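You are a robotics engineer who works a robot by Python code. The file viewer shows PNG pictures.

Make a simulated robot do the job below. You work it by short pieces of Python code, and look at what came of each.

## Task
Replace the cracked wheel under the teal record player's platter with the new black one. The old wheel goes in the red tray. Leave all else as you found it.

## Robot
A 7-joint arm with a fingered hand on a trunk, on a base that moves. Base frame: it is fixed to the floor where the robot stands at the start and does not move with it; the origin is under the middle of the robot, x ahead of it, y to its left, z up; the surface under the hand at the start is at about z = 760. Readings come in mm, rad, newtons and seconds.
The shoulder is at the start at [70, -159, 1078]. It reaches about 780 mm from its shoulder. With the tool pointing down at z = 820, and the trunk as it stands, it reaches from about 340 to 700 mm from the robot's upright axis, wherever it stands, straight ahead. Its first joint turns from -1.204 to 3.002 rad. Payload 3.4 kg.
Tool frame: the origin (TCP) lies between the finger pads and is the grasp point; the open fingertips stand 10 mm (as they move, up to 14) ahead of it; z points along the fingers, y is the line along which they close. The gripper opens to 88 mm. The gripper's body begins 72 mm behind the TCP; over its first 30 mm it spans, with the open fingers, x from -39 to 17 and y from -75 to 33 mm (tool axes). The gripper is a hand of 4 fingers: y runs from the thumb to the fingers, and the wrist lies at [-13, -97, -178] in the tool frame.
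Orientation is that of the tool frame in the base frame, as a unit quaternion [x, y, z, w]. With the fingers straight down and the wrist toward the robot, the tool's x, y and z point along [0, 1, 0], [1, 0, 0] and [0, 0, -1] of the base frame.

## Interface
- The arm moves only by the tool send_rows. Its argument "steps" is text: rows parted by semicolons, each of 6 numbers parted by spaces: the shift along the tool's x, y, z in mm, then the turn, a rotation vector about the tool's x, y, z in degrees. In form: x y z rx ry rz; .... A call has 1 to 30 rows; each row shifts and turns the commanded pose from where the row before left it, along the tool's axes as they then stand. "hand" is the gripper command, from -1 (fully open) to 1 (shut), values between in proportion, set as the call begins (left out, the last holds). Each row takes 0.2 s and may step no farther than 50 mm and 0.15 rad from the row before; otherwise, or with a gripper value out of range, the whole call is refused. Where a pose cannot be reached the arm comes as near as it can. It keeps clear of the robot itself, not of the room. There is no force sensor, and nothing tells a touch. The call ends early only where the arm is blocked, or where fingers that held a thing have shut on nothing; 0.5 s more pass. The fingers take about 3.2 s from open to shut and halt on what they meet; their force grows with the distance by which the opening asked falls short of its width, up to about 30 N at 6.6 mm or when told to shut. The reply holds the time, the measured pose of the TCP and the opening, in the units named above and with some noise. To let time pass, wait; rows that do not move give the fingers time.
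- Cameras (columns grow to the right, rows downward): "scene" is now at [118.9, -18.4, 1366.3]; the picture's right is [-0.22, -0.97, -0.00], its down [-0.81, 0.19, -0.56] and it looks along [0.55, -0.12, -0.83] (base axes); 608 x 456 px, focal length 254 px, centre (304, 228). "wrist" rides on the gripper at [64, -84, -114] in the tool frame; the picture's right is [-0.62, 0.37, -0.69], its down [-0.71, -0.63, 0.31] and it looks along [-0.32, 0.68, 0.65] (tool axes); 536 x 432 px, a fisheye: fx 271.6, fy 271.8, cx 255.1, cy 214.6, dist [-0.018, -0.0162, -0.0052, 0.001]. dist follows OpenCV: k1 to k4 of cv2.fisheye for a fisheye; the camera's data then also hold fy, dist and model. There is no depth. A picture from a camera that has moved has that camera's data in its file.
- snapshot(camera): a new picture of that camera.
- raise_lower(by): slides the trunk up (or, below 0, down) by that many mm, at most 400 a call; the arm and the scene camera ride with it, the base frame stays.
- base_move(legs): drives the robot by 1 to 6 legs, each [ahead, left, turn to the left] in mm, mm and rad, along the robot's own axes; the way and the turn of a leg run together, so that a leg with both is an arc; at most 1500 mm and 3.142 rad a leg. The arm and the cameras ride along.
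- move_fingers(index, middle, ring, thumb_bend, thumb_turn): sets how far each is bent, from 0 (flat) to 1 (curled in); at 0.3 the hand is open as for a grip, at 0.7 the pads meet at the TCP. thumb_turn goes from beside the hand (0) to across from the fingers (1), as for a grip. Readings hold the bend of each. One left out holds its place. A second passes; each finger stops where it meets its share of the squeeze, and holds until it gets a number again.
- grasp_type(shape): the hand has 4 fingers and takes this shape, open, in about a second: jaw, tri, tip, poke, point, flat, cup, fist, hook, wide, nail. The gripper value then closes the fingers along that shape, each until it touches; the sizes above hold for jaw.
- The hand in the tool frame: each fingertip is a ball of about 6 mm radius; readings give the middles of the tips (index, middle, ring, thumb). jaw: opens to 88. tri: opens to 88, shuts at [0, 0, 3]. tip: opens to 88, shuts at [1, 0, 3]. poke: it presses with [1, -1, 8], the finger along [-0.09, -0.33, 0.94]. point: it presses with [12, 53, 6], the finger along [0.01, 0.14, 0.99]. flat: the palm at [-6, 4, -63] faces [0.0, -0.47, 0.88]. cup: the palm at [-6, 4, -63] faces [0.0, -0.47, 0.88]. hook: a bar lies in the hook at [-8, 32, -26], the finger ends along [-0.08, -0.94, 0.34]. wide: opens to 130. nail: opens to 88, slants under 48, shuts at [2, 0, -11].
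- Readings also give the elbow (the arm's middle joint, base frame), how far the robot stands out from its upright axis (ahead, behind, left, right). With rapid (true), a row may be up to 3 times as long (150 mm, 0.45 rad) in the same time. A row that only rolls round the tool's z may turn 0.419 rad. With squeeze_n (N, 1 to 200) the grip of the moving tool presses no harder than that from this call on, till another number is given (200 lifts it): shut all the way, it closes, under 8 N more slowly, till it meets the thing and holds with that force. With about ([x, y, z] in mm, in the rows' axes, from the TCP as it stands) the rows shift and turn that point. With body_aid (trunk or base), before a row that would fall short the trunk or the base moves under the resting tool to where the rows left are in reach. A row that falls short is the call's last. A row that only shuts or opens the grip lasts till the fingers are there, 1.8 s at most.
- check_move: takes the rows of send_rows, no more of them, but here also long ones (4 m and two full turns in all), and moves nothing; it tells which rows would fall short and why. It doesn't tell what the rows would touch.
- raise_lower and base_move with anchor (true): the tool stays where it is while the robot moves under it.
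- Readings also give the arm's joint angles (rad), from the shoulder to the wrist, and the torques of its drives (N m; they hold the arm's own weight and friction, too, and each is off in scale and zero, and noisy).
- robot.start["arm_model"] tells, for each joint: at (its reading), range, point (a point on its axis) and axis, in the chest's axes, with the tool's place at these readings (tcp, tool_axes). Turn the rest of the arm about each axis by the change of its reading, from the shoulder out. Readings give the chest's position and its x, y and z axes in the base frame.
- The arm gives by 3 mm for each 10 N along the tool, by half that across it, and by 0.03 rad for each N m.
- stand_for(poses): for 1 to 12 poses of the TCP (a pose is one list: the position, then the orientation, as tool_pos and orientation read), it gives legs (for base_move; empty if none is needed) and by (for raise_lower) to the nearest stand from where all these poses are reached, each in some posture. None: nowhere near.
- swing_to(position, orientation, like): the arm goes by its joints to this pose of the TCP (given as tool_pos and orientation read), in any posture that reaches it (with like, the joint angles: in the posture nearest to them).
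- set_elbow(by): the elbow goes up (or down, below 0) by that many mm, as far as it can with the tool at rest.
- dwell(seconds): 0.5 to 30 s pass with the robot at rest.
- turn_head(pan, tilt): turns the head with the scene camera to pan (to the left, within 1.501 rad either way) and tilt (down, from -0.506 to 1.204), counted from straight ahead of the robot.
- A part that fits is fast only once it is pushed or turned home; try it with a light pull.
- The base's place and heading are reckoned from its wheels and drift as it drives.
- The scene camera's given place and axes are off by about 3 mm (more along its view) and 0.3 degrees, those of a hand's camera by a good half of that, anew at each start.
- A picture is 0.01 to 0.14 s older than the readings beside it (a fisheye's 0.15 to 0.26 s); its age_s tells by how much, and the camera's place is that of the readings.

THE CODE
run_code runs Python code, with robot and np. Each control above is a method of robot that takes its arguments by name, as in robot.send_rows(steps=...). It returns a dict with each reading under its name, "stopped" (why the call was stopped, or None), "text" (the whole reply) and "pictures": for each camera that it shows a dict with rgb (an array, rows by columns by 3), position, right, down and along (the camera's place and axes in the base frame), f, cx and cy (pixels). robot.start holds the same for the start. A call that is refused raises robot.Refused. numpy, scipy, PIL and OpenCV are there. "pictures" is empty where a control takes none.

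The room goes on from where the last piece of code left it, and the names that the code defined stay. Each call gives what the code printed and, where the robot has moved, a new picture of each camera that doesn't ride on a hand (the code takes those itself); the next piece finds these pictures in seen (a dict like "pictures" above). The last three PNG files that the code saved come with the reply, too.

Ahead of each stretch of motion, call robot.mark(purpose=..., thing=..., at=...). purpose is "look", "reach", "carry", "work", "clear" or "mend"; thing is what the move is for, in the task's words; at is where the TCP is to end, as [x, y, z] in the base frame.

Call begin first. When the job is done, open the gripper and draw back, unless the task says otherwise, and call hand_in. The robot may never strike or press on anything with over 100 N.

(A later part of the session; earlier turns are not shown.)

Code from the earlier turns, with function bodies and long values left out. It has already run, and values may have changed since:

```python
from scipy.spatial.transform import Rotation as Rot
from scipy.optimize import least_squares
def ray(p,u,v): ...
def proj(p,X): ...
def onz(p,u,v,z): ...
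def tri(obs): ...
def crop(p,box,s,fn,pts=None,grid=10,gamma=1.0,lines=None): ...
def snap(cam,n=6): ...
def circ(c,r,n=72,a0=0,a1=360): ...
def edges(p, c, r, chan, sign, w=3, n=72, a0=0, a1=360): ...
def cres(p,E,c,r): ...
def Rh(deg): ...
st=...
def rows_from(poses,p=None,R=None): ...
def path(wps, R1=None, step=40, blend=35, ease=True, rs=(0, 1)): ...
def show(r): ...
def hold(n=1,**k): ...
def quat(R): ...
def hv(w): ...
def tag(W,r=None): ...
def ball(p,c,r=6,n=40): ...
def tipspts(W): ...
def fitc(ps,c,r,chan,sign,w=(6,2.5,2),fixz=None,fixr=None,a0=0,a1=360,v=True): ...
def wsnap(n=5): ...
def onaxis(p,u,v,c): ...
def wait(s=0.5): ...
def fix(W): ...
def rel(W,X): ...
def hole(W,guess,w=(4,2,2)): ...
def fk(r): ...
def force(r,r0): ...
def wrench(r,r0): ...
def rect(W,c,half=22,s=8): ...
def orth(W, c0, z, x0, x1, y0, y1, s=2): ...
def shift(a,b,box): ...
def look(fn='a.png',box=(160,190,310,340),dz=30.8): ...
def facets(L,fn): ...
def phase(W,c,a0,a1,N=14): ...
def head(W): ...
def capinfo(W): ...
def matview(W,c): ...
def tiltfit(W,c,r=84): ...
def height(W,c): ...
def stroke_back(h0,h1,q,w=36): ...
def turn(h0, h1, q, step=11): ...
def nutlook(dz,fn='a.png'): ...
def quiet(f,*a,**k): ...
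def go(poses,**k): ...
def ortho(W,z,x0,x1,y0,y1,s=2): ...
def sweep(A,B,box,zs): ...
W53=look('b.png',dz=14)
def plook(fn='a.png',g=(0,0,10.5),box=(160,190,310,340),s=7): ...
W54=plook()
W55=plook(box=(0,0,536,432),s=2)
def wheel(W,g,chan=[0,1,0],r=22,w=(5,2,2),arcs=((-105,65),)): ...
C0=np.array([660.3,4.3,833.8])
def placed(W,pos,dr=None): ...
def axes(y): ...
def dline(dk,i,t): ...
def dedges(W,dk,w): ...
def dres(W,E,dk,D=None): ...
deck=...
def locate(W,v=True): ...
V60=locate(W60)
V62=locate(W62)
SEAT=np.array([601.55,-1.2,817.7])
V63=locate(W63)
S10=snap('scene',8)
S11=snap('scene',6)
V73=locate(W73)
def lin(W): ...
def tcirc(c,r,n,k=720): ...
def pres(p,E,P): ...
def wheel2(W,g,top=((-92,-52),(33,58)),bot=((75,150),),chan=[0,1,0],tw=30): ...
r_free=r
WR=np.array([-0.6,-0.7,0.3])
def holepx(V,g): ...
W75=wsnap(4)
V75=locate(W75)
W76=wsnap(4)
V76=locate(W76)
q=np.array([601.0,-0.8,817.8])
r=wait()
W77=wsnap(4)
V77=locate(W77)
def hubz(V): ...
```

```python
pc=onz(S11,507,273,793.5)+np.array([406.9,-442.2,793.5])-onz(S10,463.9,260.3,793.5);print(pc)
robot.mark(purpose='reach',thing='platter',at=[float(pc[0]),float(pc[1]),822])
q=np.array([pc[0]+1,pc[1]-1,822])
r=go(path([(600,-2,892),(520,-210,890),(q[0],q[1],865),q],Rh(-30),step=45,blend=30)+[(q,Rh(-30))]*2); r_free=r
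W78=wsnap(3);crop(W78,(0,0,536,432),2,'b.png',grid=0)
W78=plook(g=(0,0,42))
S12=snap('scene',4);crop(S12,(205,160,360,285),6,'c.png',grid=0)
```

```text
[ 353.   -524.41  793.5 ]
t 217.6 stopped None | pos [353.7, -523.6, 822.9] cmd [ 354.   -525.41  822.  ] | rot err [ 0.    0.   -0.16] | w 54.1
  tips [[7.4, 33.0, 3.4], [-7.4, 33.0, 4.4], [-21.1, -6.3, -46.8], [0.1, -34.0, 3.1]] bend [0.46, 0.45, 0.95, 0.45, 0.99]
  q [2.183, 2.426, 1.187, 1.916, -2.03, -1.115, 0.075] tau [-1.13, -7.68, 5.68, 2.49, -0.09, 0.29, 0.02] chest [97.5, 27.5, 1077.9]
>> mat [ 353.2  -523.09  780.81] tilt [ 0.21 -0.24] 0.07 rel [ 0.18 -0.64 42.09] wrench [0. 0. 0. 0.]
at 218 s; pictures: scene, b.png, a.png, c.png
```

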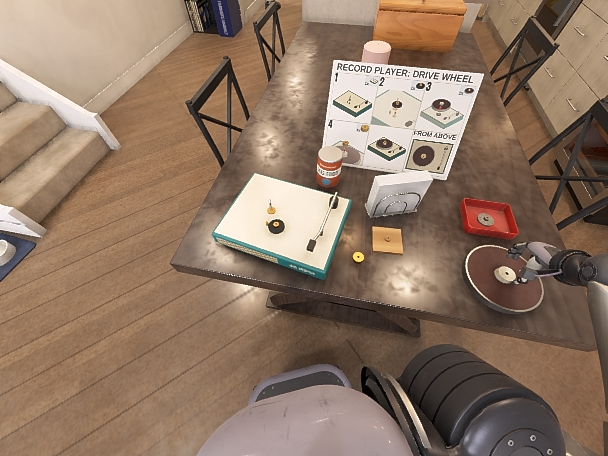

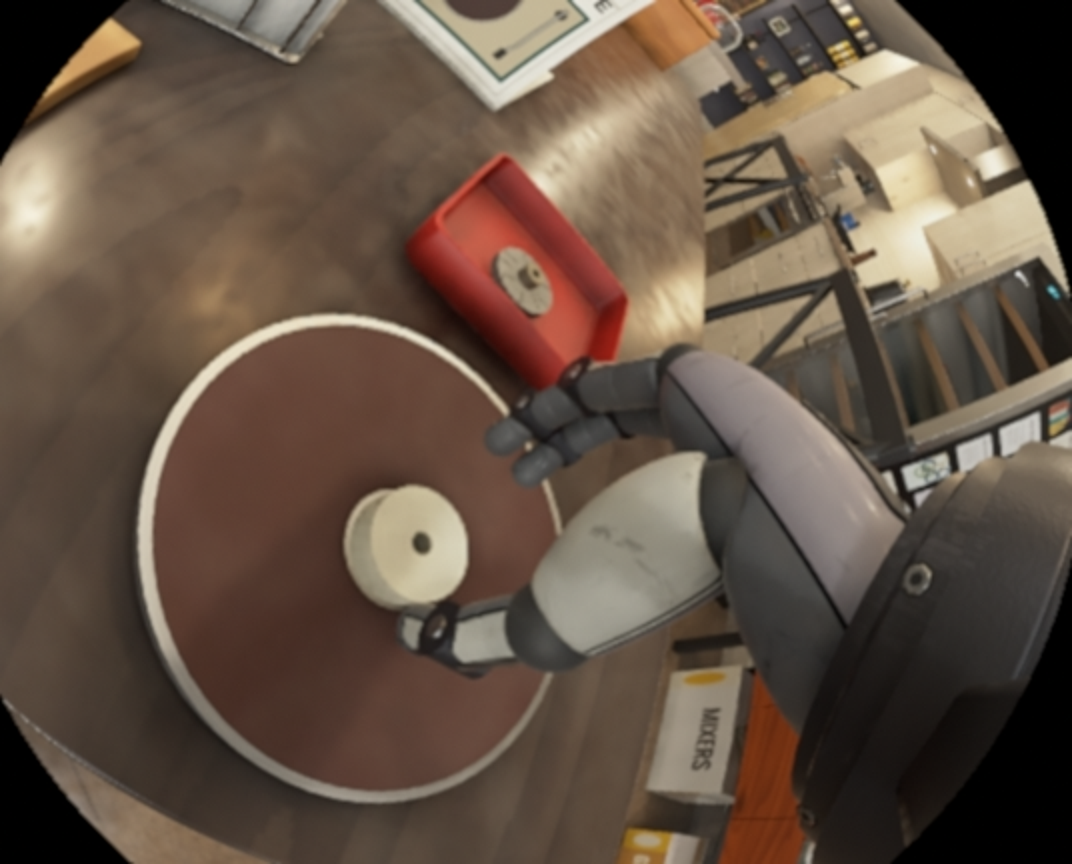

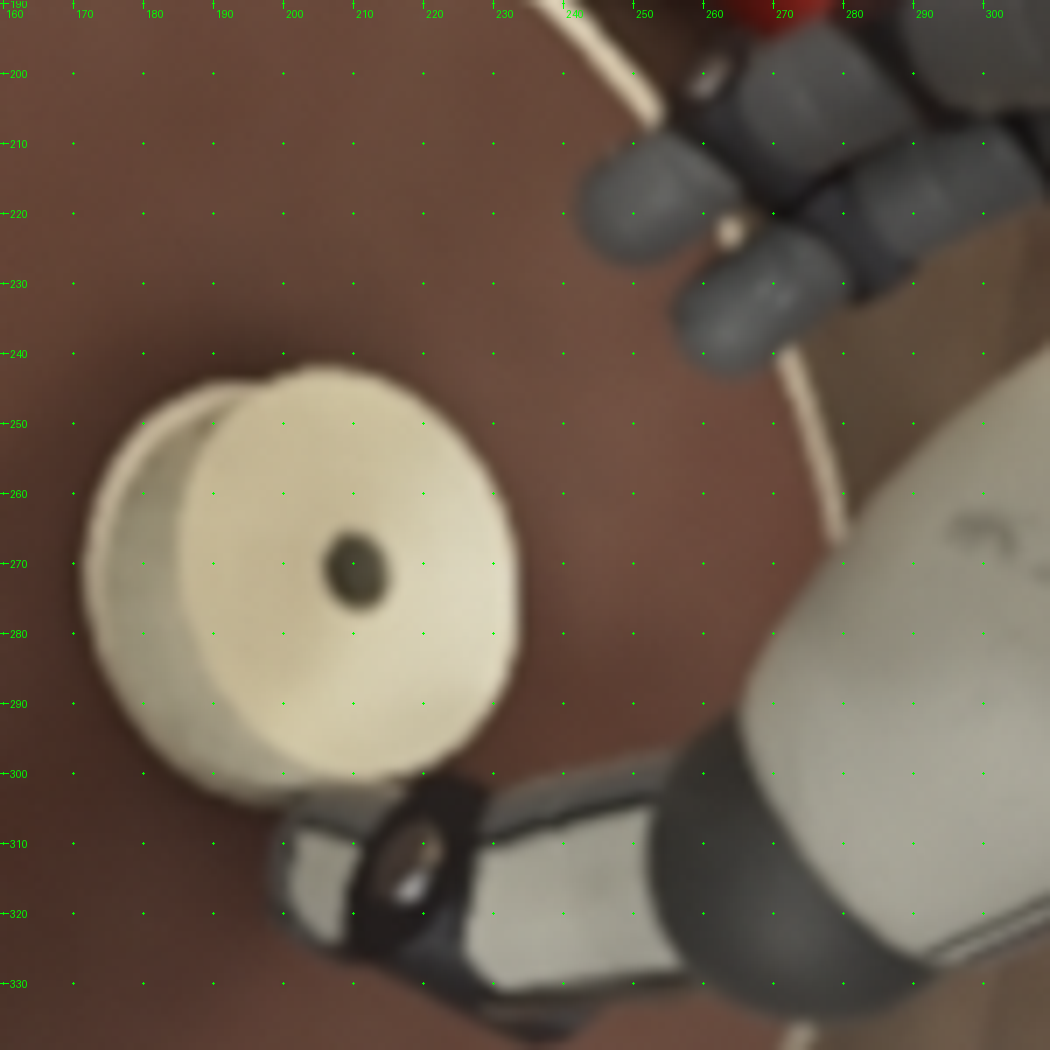

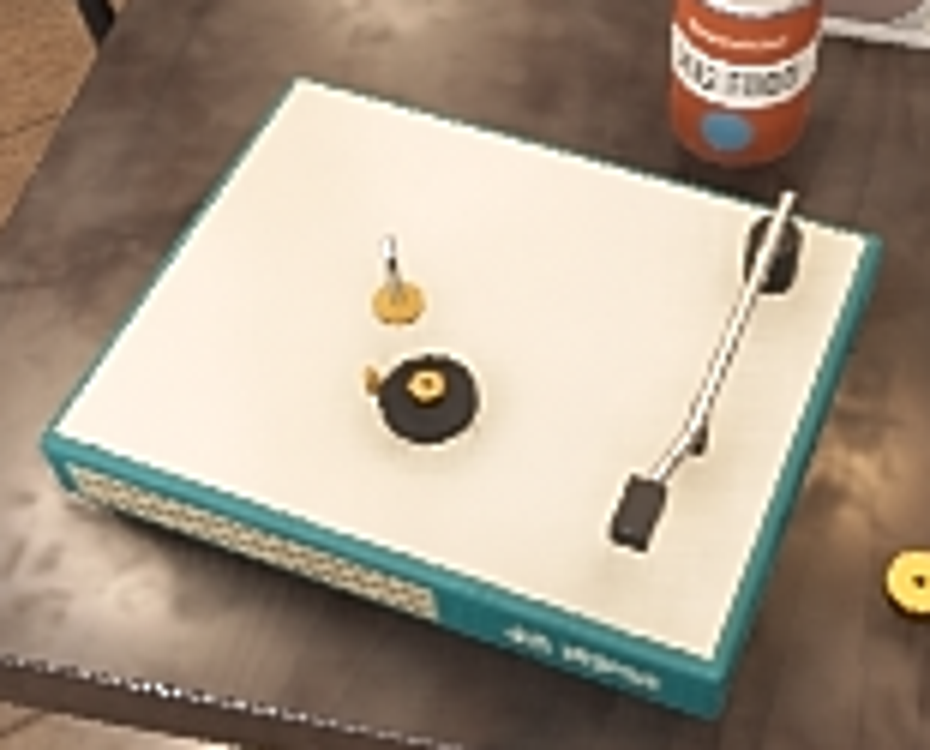

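```python
robot.mark(purpose='reach',thing='platter',at=[353.3,-523,791.4])
q=st['p']+st['R']@np.array([0.5,-0.3,31.5])
r=go(path([q],step=11),hand=hv(46))
r=hold(1,hand=1,squeeze_n=17)
W79=plook('b.png')
assert 22<r['width']<34 and rel(W79,W79['c2'])[2]<12.5
robot.mark(purpose='carry',thing='platter: back onto the spindle',at=[660.5,4.5,844])
q2=np.array([659.6,5.0,893.5])
pp=path([q+[0,0,80],(480,-310,895),(545,-130,912),(655,-3,912),q2],Rh(-30),step=36,blend=40)
r=go(pp+[(q2,Rh(-30))]*2); r_free=r
def pl2(fn='a.png'):
    W=wsnap(4);V=locate(W);c,_=fitc([V],V['tp']+V['tR']@np.array([-.5,-.4,10.6]),84,[0,1,0],1,w=(5,2,2),fixr=84,v=False)
    c2,t,e=tiltfit(V,c);V['mat']=c;V['c2']=c2;n=np.array([*np.radians(t),1])
    print('>> mat',c2,'tilt',t,'rel',rel(V,c2),'sleeve foot err',(c2-20.5*n-C0)[:2],'wrench',wrench(st['r'],r_free))
    crop(V,(0,0,536,432),2,fn,grid=0);return V
V80=pl2()
```

```text
t 218.7 stopped None | pos [355.6, -524.3, 790.0] cmd [ 353.99 -524.83  790.5 ] | rot err [ 0.    0.   -0.16] | w 45.4
  tips [[6.7, 29.1, 3.2], [-6.9, 28.7, 2.8], [-21.1, -6.3, -46.8], [0.3, -29.4, 2.9]] bend [0.49, 0.5, 0.95, 0.49, 1.0]
  q [2.112, 2.41, 1.105, 1.883, -2.033, -0.972, 0.105] tau [-1.81, -7.03, 5.94, 2.01, -0.14, 0.45, 0.02] chest [98.1, 28.3, 1076.6]
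t 220.4 stopped None | pos [354.5, -524.2, 791.1] cmd [ 353.99 -524.83  790.5 ] | rot err [ 0.    0.   -0.16] | w 28.8
  tips [[6.9, 18.6, 3.9], [-7.5, 19.7, 2.8], [-20.4, -6.1, -51.0], [-0.8, -22.7, 3.3]] bend [0.58, 0.58, 0.99, 0.56, 1.0]
  q [2.11, 2.412, 1.108, 1.885, -2.033, -0.974, 0.103] tau [-1.01, -7.37, 6.06, 2.5, 0.1, 0.35, 0.07] chest [98.0, 28.1, 1076.6]
>> mat [ 353.44 -525.01  780.61] tilt [ 0.22 -0.27] 0.06 rel [-1.25 -0.5  10.49] wrench [-0.16  0.72  1.19 -0.06]
t 226.3 stopped None | pos [660.5, 4.5, 895.2] cmd [659.6   5.  893.5] | rot err [-0.06  0.1  -0.16] | w 27.1
  tips [[6.9, 18.6, 3.9], [-8.2, 20.5, 3.4], [-21.1, -4.6, -55.3], [-0.9, -22.5, 2.2]] bend [0.58, 0.58, 1.0, 0.57, 1.0]
  q [1.876, 0.365, 1.176, 1.618, -1.939, -1.412, 1.833] tau [15.05, 0.12, 7.04, -1.85, -0.74, -0.26, 0.06] chest [100.0, 27.2, 1077.3]
located tcp [660.35   3.85 891.33] reading [660.5   4.5 895.2] cmd [659.6   5.  893.5] drot [ 1.3  -0.97  0.07] 0.1 [29, 4, 48, 61]
>> mat [659.89   3.43 880.33] tilt [-0.86 -2.05] rel [-0.91 -0.21 10.98] sleeve foot err [-0.1  -0.13] wrench [0. 0. 0. 0.]
at 226 s; pictures: scene, b.png, a.png
```

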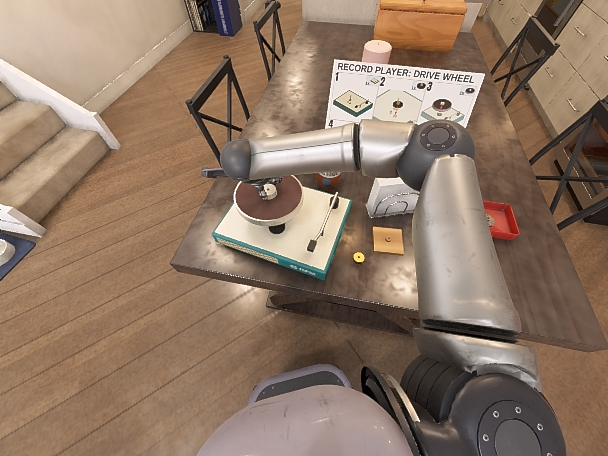

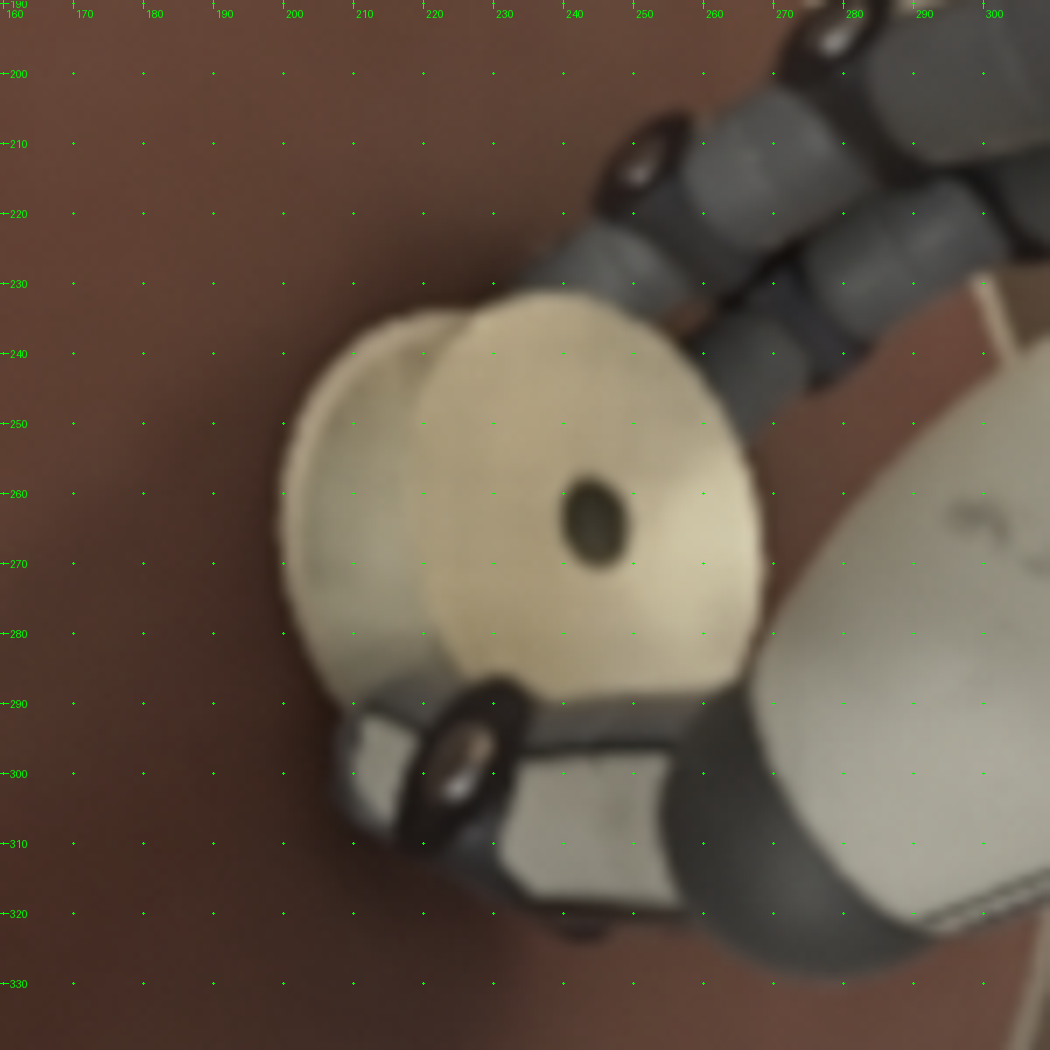

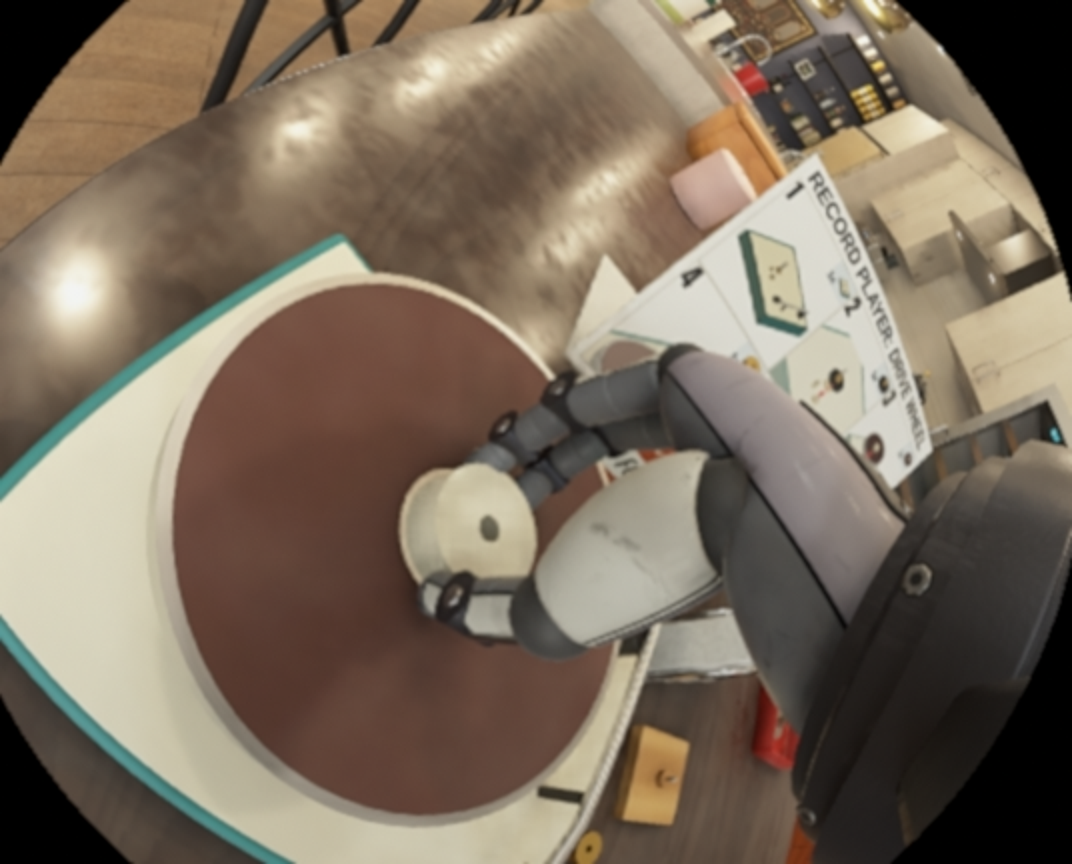

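```python
def locate(W,v=True,skip=(),prior=(0,0,0),pw=60,zw=.1):
    x=np.r_[W['position'],np.radians(prior)]
    for w in (5,3,2):
        V=placed(W,x[:3],x[3:]);E=dedges(V,deck,w);E=E[~np.isin(E[:,2],skip)];D=np.array([ray(W,u,v_) for u,v_,i in E])
        def f(x):
            d=dres({'position':x[:3]},E,deck,D@Rot.from_rotvec(x[3:]).as_matrix().T);s=2 if w>4 else .4
            return np.r_[np.sign(d)*s*np.sqrt(np.log1p((d/s)**2)),(x[3:]-np.radians(prior))*pw,(x[:3]-W['position'])*[.1,.1,zw]]
        o=least_squares(f,x,x_scale=[1,1,1,.005,.005,.005]);x=o.x
    V=placed(W,x[:3],x[3:]);V['E']=E
    if v: print('located tcp',V['tp'],'reading',W['tp'],'cmd',W['cp'],'drot',np.degrees(x[3:]),np.median(abs(o.fun)).round(2),[int((E[:,2]==i).sum()) for i in range(4)])
    return V
def pl2(fn='a.png',W=None,pw=1000):
    W=wsnap(4) if W is None else W
    V=locate(W,skip=(2,),prior=(0.1,0,.18),pw=pw);c,_=fitc([V],V['tp']+V['tR']@np.array([-.5,-.4,10.6]),84,[0,1,0],1,w=(5,2,2),fixr=84,v=False)
    c2,t,e=tiltfit(V,c);V['mat']=c;V['c2']=c2;V['raw']=W;n=np.array([*np.radians(t),1])
    print('>> mat',c2,'tilt',t,'rel',rel(V,c2),'sleeve foot err',(c2-20.5*n-C0)[:2],'wrench',wrench(st['r'],r_free))
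    crop(V,(0,0,536,432),2,fn,grid=0,pts=V['E'][:,:2]);return V
V80=pl2();pl2(W=V80['raw'],pw=150)
for W in (W53,W54,W55): pl2('b.png',W=W)
crop(V73,(165,170,235,230),16,'b.png',pts=np.r_[proj(V73,circ([*C0[:2],812.5],3,20)),proj(V73,circ([*C0[:2],856.8],3,20)),proj(V73,circ([*C0[:2],809.2],12))])
```

```text
located tcp [662.15   5.43 893.98] reading [660.5   4.5 895.2] cmd [659.6   5.  893.5] drot [0.1  0.   0.18] 0.1 [29, 4, 0, 61]
>> mat [661.44   4.79 883.04] tilt [ 0.08 -0.94] rel [-0.94 -0.27 10.94] sleeve foot err [1.11 0.83] wrench [0. 0. 0. 0.]
located tcp [662.19   5.29 894.04] reading [660.5   4.5 895.2] cmd [659.6   5.  893.5] drot [0.17 0.03 0.17] 0.1 [29, 4, 0, 61]
>> mat [661.46   4.66 883.1 ] tilt [ 0.1  -1.02] rel [-0.95 -0.27 10.94] sleeve foot err [1.13 0.72] wrench [0. 0. 0. 0.]
located tcp [660.72   4.35 843.92] reading [660.9   4.3 843.7] cmd [659.    4.2 843. ] drot [ 0.11 -0.01  0.18] 0.08 [39, 33, 0, 70]
>> mat [660.31   3.95 833.98] tilt [ 0.15 -0.23] rel [-0.43 -0.38  9.94] sleeve foot err [-0.05 -0.27] wrench [0. 0. 0. 0.]
located tcp [660.4    3.83 848.32] reading [660.4   4.2 850.7] cmd [659.    4.2 851. ] drot [ 0.11 -0.01  0.19] 0.09 [40, 33, 0, 70]
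>> mat [659.99   3.41 837.84] tilt [ 0.26 -0.42] rel [-0.47 -0.37 10.47] sleeve foot err [-0.4  -0.75] wrench [0. 0. 0. 0.]
located tcp [660.61   4.3  908.52] reading [660.2   2.9 910.7] cmd [659.3   4.6 911. ] drot [0.1  0.   0.19] 0.1 [47, 6, 0, 31]
>> mat [660.2    2.98 898.04] tilt [ 0.4  -0.27] rel [-1.35 -0.36 10.48] sleeve foot err [-0.24 -1.23] wrench [0. 0. 0. 0.]
at 226 s; pictures: a.png, b.png
```

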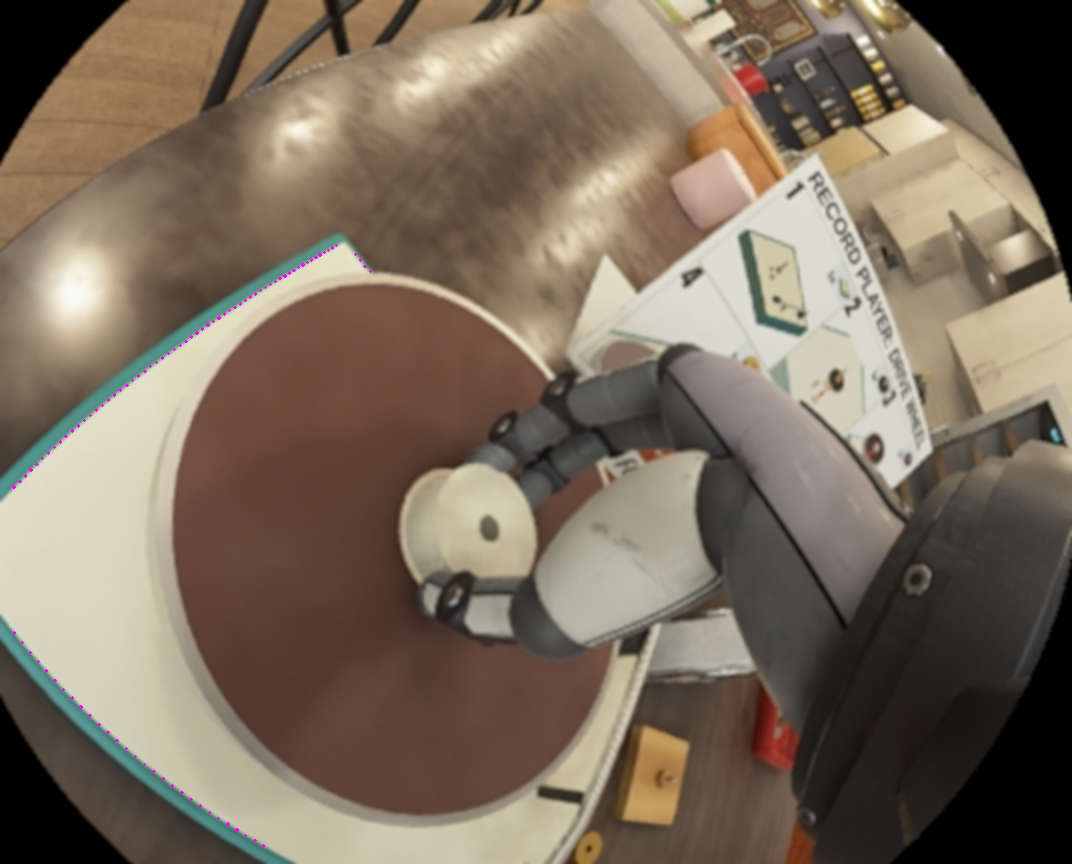

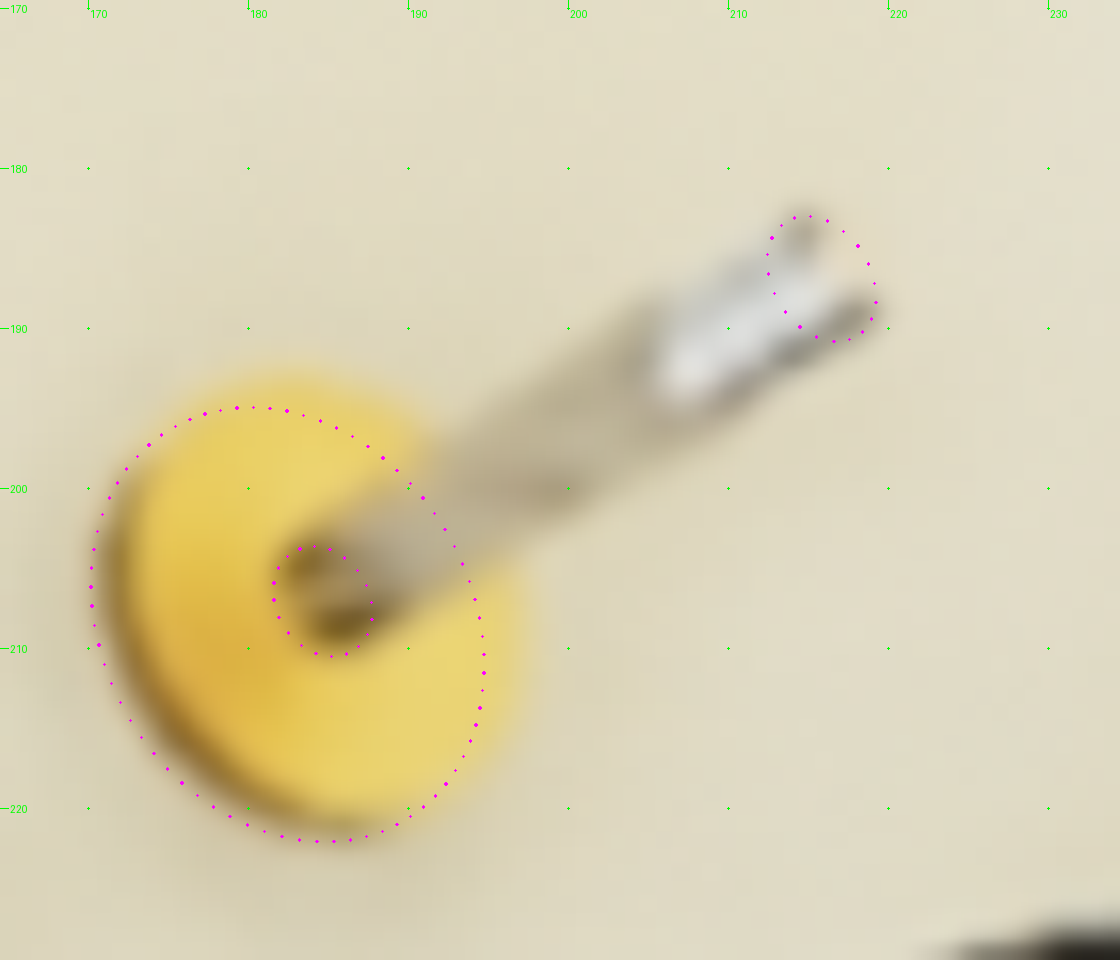

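```python
q=st['p']+[-1.2,-1.0,-4]
r=go([(q,Rh(-30))]*3); r_free=r
V81=pl2()
e=(V81['c2']-20.5*np.array([*np.radians(V81['tilt']),1])-C0)[:2]+[.1,.2]
assert np.linalg.norm(e)<1.5
q=q-[*e,0]
robot.mark(purpose='work',thing='platter: down on the spindle',at=[660.5,4.5,880])
r=go([(q-[0,0,z],Rh(-30)) for z in (.7,2.5,5,8,8,8)])
V82=pl2()
```

```text
t 226.9 stopped None | pos [659.4, 5.4, 891.3] cmd [658.4   4.  889.5] | rot err [-0.06  0.1  -0.16] | w 27.1
  tips [[6.9, 18.6, 3.9], [-8.2, 20.5, 3.4], [-21.1, -4.6, -55.3], [-0.9, -22.5, 2.2]] bend [0.58, 0.58, 1.0, 0.57, 1.0]
  q [1.873, 0.365, 1.171, 1.625, -1.944, -1.408, 1.84] tau [14.55, 0.16, 6.99, -1.99, -0.79, -0.27, 0.07] chest [100.1, 27.3, 1077.3]
located tcp [660.12   4.11 892.43] reading [659.4   5.4 891.3] cmd [658.4   4.  889.5] drot [0.1  0.01 0.16] 0.1 [29, 5, 0, 60]
>> mat [659.37   3.45 881.51] tilt [ 0.19 -0.92] rel [-0.96 -0.29 10.92] sleeve foot err [-1.   -0.52] wrench [0. 0. 0. 0.]
Traceback (most recent call last):
  File "code92", line 5, in <module>
    e=(V81['c2']-20.5*np.array([*np.radians(V81['tilt']),1])-C0)[:2]+[.1,.2]
                                            ~~~^^^^^^^^
KeyError: 'tilt'
at 227 s; pictures: scene, a.png
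```

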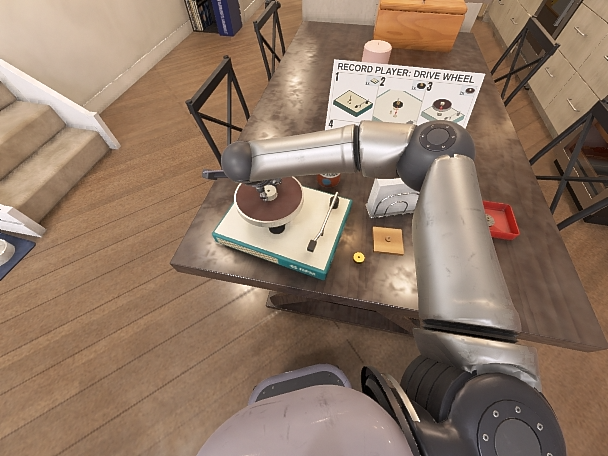

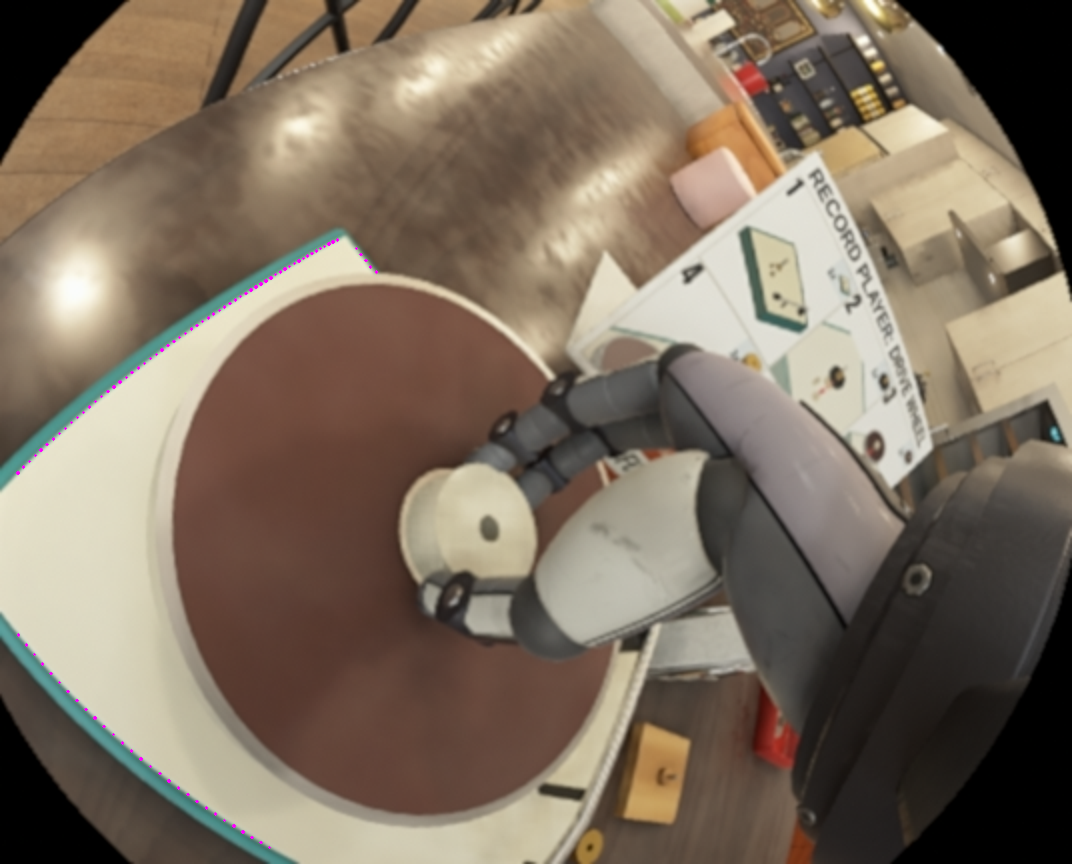

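```python
V=pl2('a.png')
V2=pl2('a.png')
S=snap('scene',6); crop(S,(150,100,400,290),4,'b.png',grid=0)
print(st['r']['text'])
```

```text
located tcp [660.11   4.1  892.44] reading [659.4   5.4 891.3] cmd [658.4   4.  889.5] drot [0.1  0.   0.16] 0.09 [29, 5, 0, 60]
>> mat [659.36   3.44 881.51] tilt [ 0.18 -0.89] rel [-0.96 -0.29 10.93] sleeve foot err [-1.01 -0.54] wrench [0. 0. 0. 0.]
located tcp [660.12   4.1  892.45] reading [659.4   5.4 891.3] cmd [658.4   4.  889.5] drot [0.1  0.   0.16] 0.09 [29, 5, 0, 60]
>> mat [659.37   3.45 881.51] tilt [ 0.17 -0.84] rel [-0.96 -0.29 10.94] sleeve foot err [-1.   -0.55] wrench [0. 0. 0. 0.]
time_s: 226.9
tool_pos: [659.4, 5.4, 891.3]
orientation: [0.867, 0.499, -0.001, 0.0]
width: 27.1
shape: tri
bend: [0.58, 0.58, 1.0, 0.57, 1.0]
fingertips: [[6.9, 18.6, 3.9], [-8.2, 20.5, 3.4], [-21.1, -4.6, -55.3], [-0.9, -22.5, 2.2]]
joint angles: [1.873, 0.365, 1.171, 1.625, -1.944, -1.408, 1.84]
joint torques: [14.55, 0.16, 6.99, -1.99, -0.79, -0.27, 0.07]
elbow: [427.7, -202.7, 1147.1]
joints allow a turn about the tool's z of: [1.571, -2.793]
trunk travel left (down, up): [-700.0, 140.0]
robot x, y, heading: [98.7, 30.3, -0.002]
stands out: [605.0, 233.0, 252.0, 305.0]
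chest position: [100.1, 27.3, 1077.3]
chest axes: [[1.0, 0.0003, -0.0015], [-0.0003, 1.0, 0.0008], [0.0015, -0.0008, 1.0]]
head pan, tilt: [-0.225, 0.976]
at 227 s; pictures: a.png, b.png
```

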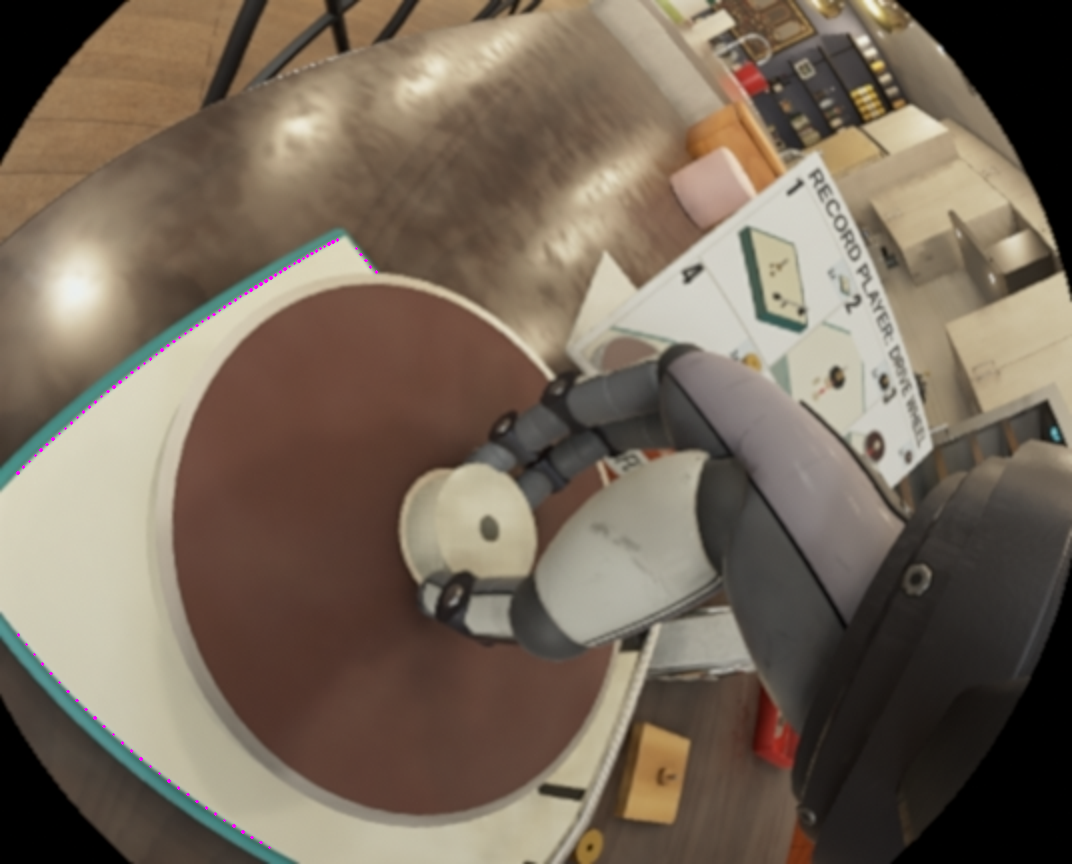

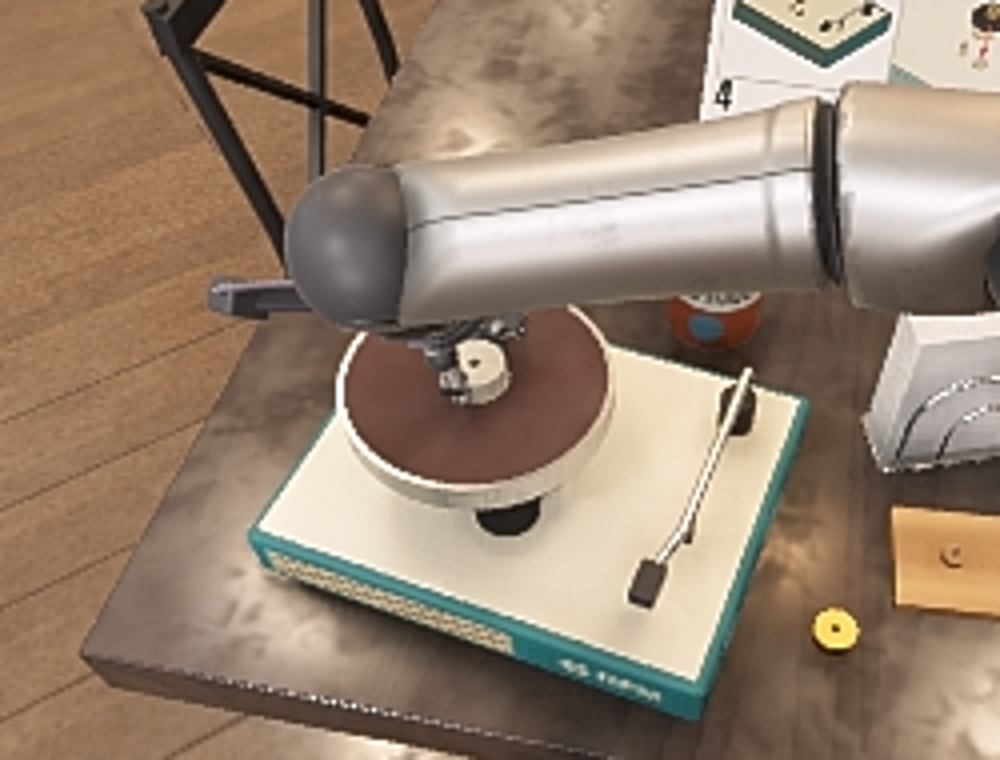

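```python
robot.mark(purpose='carry',thing='platter',at=[659,4,844])
R=st['R']
r=go([(np.array([658.9,4.1,z]),R) for z in (888.5,886.5,884,881.5,879.5,879.5,879.5)])
V=pl2('a.png')
```

```text
t 228.4 stopped None | pos [659.3, 5.3, 881.7] cmd [658.9   4.1 879.5] | rot err [-0.06  0.1  -0.16] | w 27.2
  tips [[6.9, 18.6, 3.9], [-8.2, 20.5, 3.4], [-21.1, -4.6, -55.3], [0.5, -21.6, 2.8]] bend [0.58, 0.58, 1.0, 0.56, 1.0]
  q [1.859, 0.36, 1.157, 1.621, -1.957, -1.393, 1.855] tau [14.28, -0.93, 6.88, -1.75, -0.78, -0.18, 0.05] chest [100.1, 27.3, 1077.3]
located tcp [660.19   4.23 882.37] reading [659.3   5.3 881.7] cmd [658.9   4.1 879.5] drot [0.1  0.   0.16] 0.1 [27, 7, 0, 60]
>> mat [659.47   3.58 871.45] tilt [ 0.09 -0.91] rel [-0.95 -0.28 10.92] sleeve foot err [-0.86 -0.39] wrench [ 0.08  0.39 -0.59  0.04]
at 228 s; pictures: scene, a.png
```

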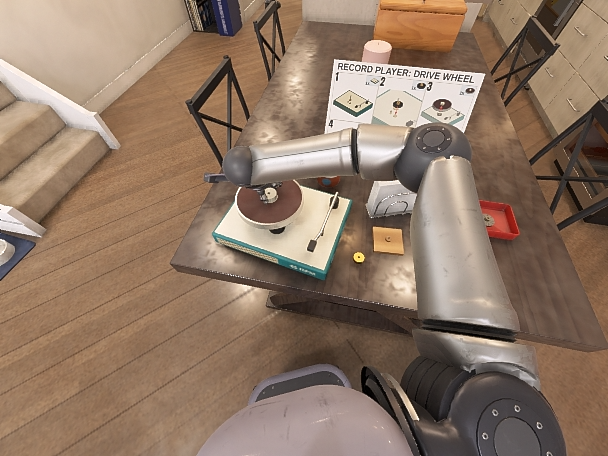

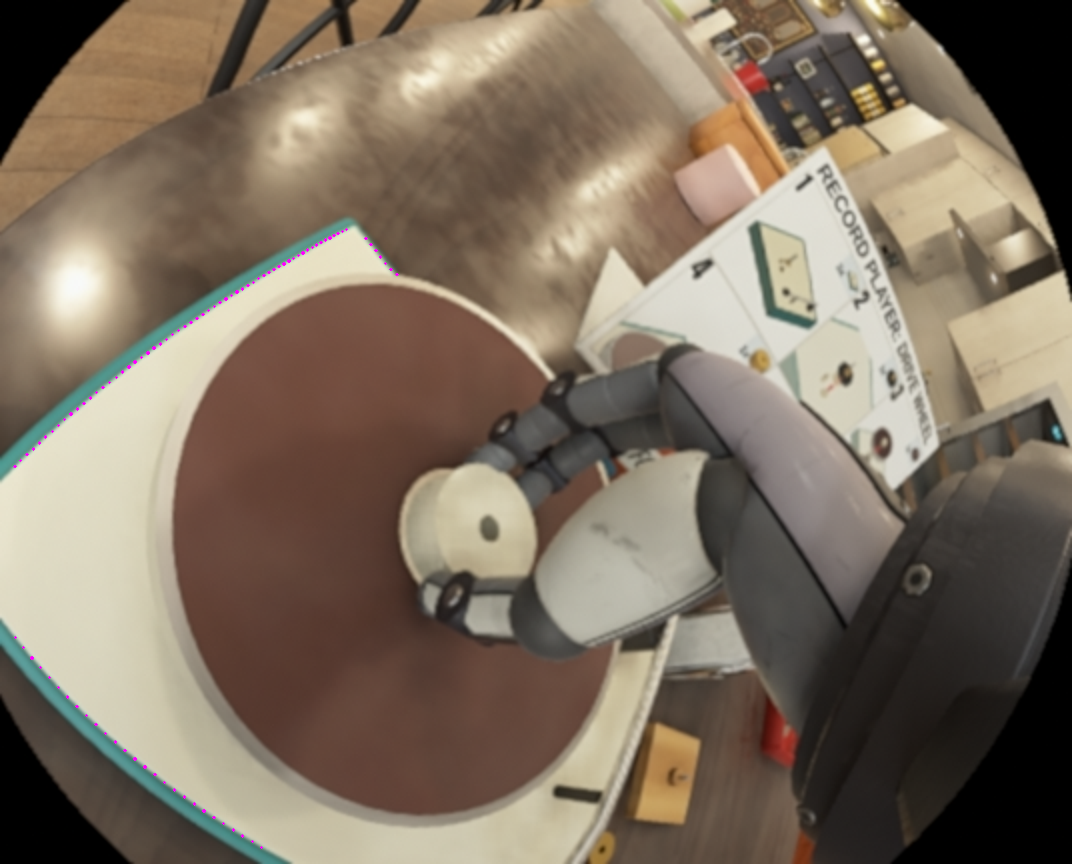

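```python
r=go([(np.array([659.1,4.1,z]),R) for z in (877.5,874,869.5,865,860.5,856.5,853,851,851,851)])
V=pl2('a.png')
```

```text
t 230.5 stopped None | pos [661.8, 4.8, 852.5] cmd [659.1   4.1 851. ] | rot err [-0.06  0.1  -0.16] | w 27.9
  tips [[6.9, 18.6, 3.9], [-7.5, 18.8, 3.3], [-21.1, -4.6, -55.3], [0.3, -21.4, 2.2]] bend [0.58, 0.58, 1.0, 0.55, 1.0]
  q [1.803, 0.349, 1.136, 1.606, -2.007, -1.363, 1.885] tau [14.29, -0.44, 6.87, -2.16, -0.78, -0.21, 0.05] chest [100.0, 27.3, 1076.8]
located tcp [661.02   4.18 854.05] reading [661.8   4.8 852.5] cmd [659.1   4.1 851. ] drot [0.1  0.01 0.16] 0.1 [20, 15, 0, 58]
>> mat [660.36   4.05 843.37] tilt [ 0.16 -1.51] rel [-0.46 -0.46 10.68] sleeve foot err [0.01 0.29] wrench [ 0.39  0.12 -0.67  0.02]
at 231 s; pictures: scene, a.png
```

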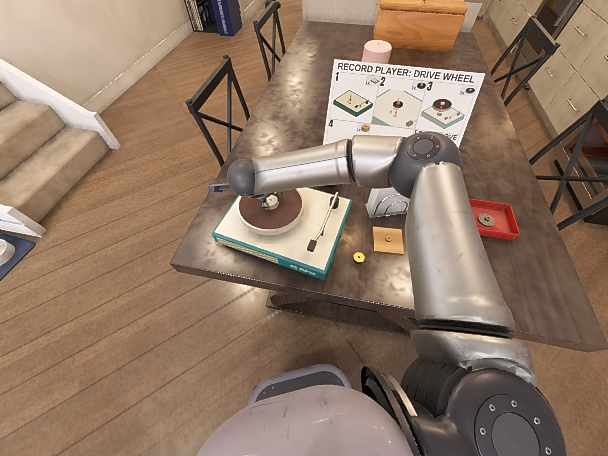

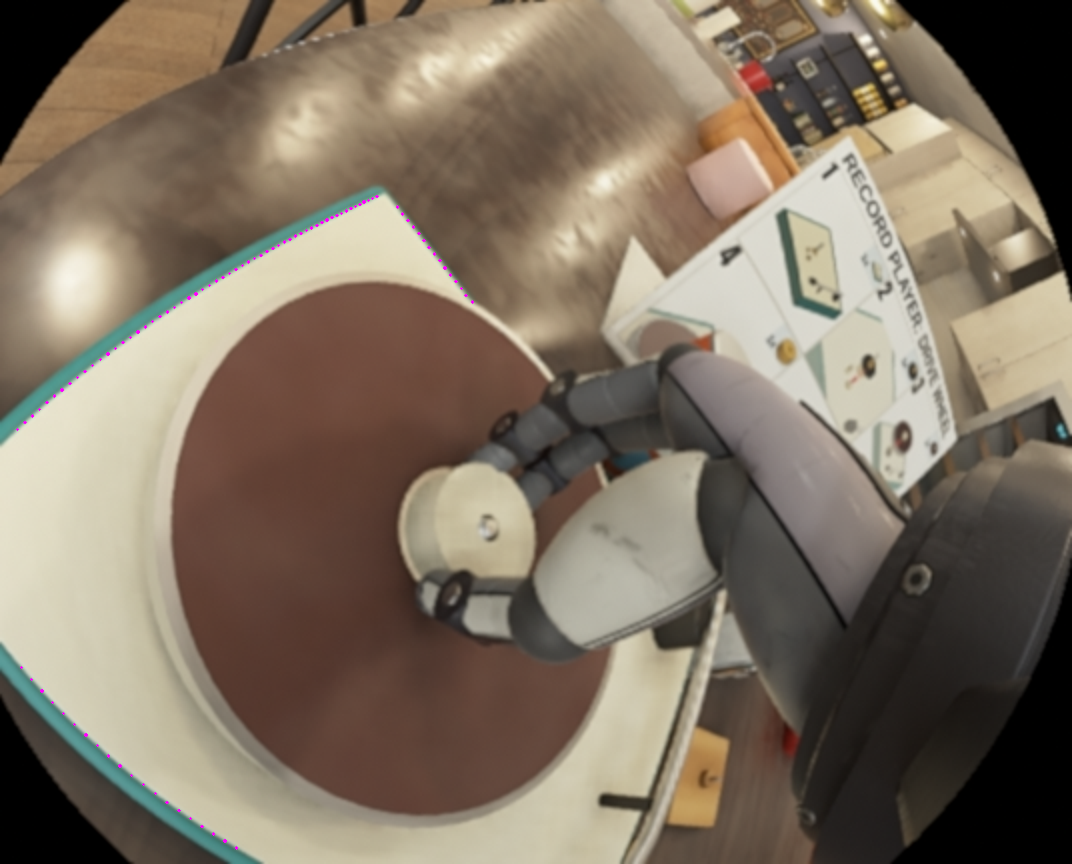

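```python
r=go([(np.array([659.0,4.1,z]),R) for z in (849,846.5,844,842,840.5,839.3,839.3,839.3)])
V=pl2('a.png')
```

```text
t 232.2 stopped None | pos [660.4, 4.7, 844.3] cmd [659.    4.1 839.3] | rot err [ 0.    0.   -0.16] | w 27.2
  tips [[6.9, 18.6, 3.9], [-7.5, 18.8, 3.3], [-21.1, -4.6, -55.3], [0.3, -21.4, 2.2]] bend [0.58, 0.59, 1.0, 0.55, 1.0]
  q [1.789, 0.34, 1.121, 1.599, -2.021, -1.349, 1.901] tau [11.49, -0.59, 4.6, -1.11, -0.03, -0.33, -0.06] chest [98.8, 29.7, 1075.1]
located tcp [660.7    4.61 844.04] reading [660.4   4.7 844.3] cmd [659.    4.1 839.3] drot [0.1  0.01 0.16] 0.09 [18, 24, 0, 58]
>> mat [659.94   4.27 833.96] tilt [ 0.25 -0.52] rel [-0.72 -0.47 10.07] sleeve foot err [-0.45  0.15] wrench [-1.22 -0.93 -6.54  0.04]
at 232 s; pictures: scene, a.png
```

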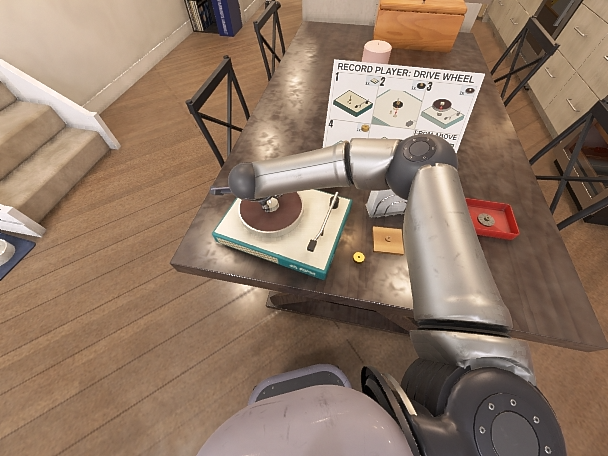

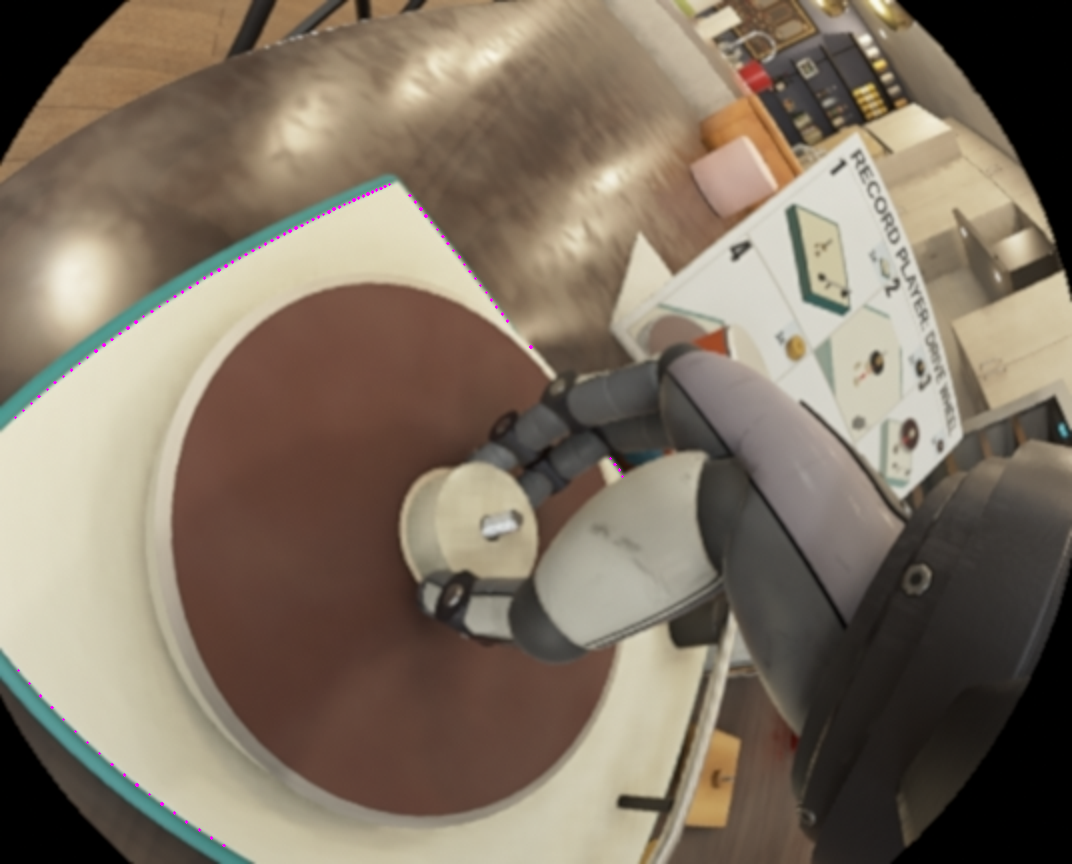

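```python
robot.mark(purpose='clear',thing='platter',at=[659,4,885])
r=go([(np.array([659.0,4.1,840.8]),R)],hand=hv(56))
print(r['width'])
S=snap('scene',8); crop(S,(338,237,378,277),20,'b.png',grid=5)
```

```text
t 233.9 stopped None | pos [659.9, 5.4, 842.9] cmd [659.    4.1 840.8] | rot err [-0.1  -0.06 -0.16] | w 56.1
  tips [[6.6, 34.5, 2.8], [-7.6, 34.4, 3.1], [-20.6, -6.3, -46.7], [-1.2, -35.1, 2.1]] bend [0.45, 0.44, 0.95, 0.45, 1.0]
  q [1.787, 0.339, 1.119, 1.599, -2.021, -1.349, 1.902] tau [11.76, -1.07, 4.84, -1.14, -0.17, 0.01, -0.01] chest [98.3, 29.5, 1075.1]
56.1
at 234 s; pictures: scene, b.png
```

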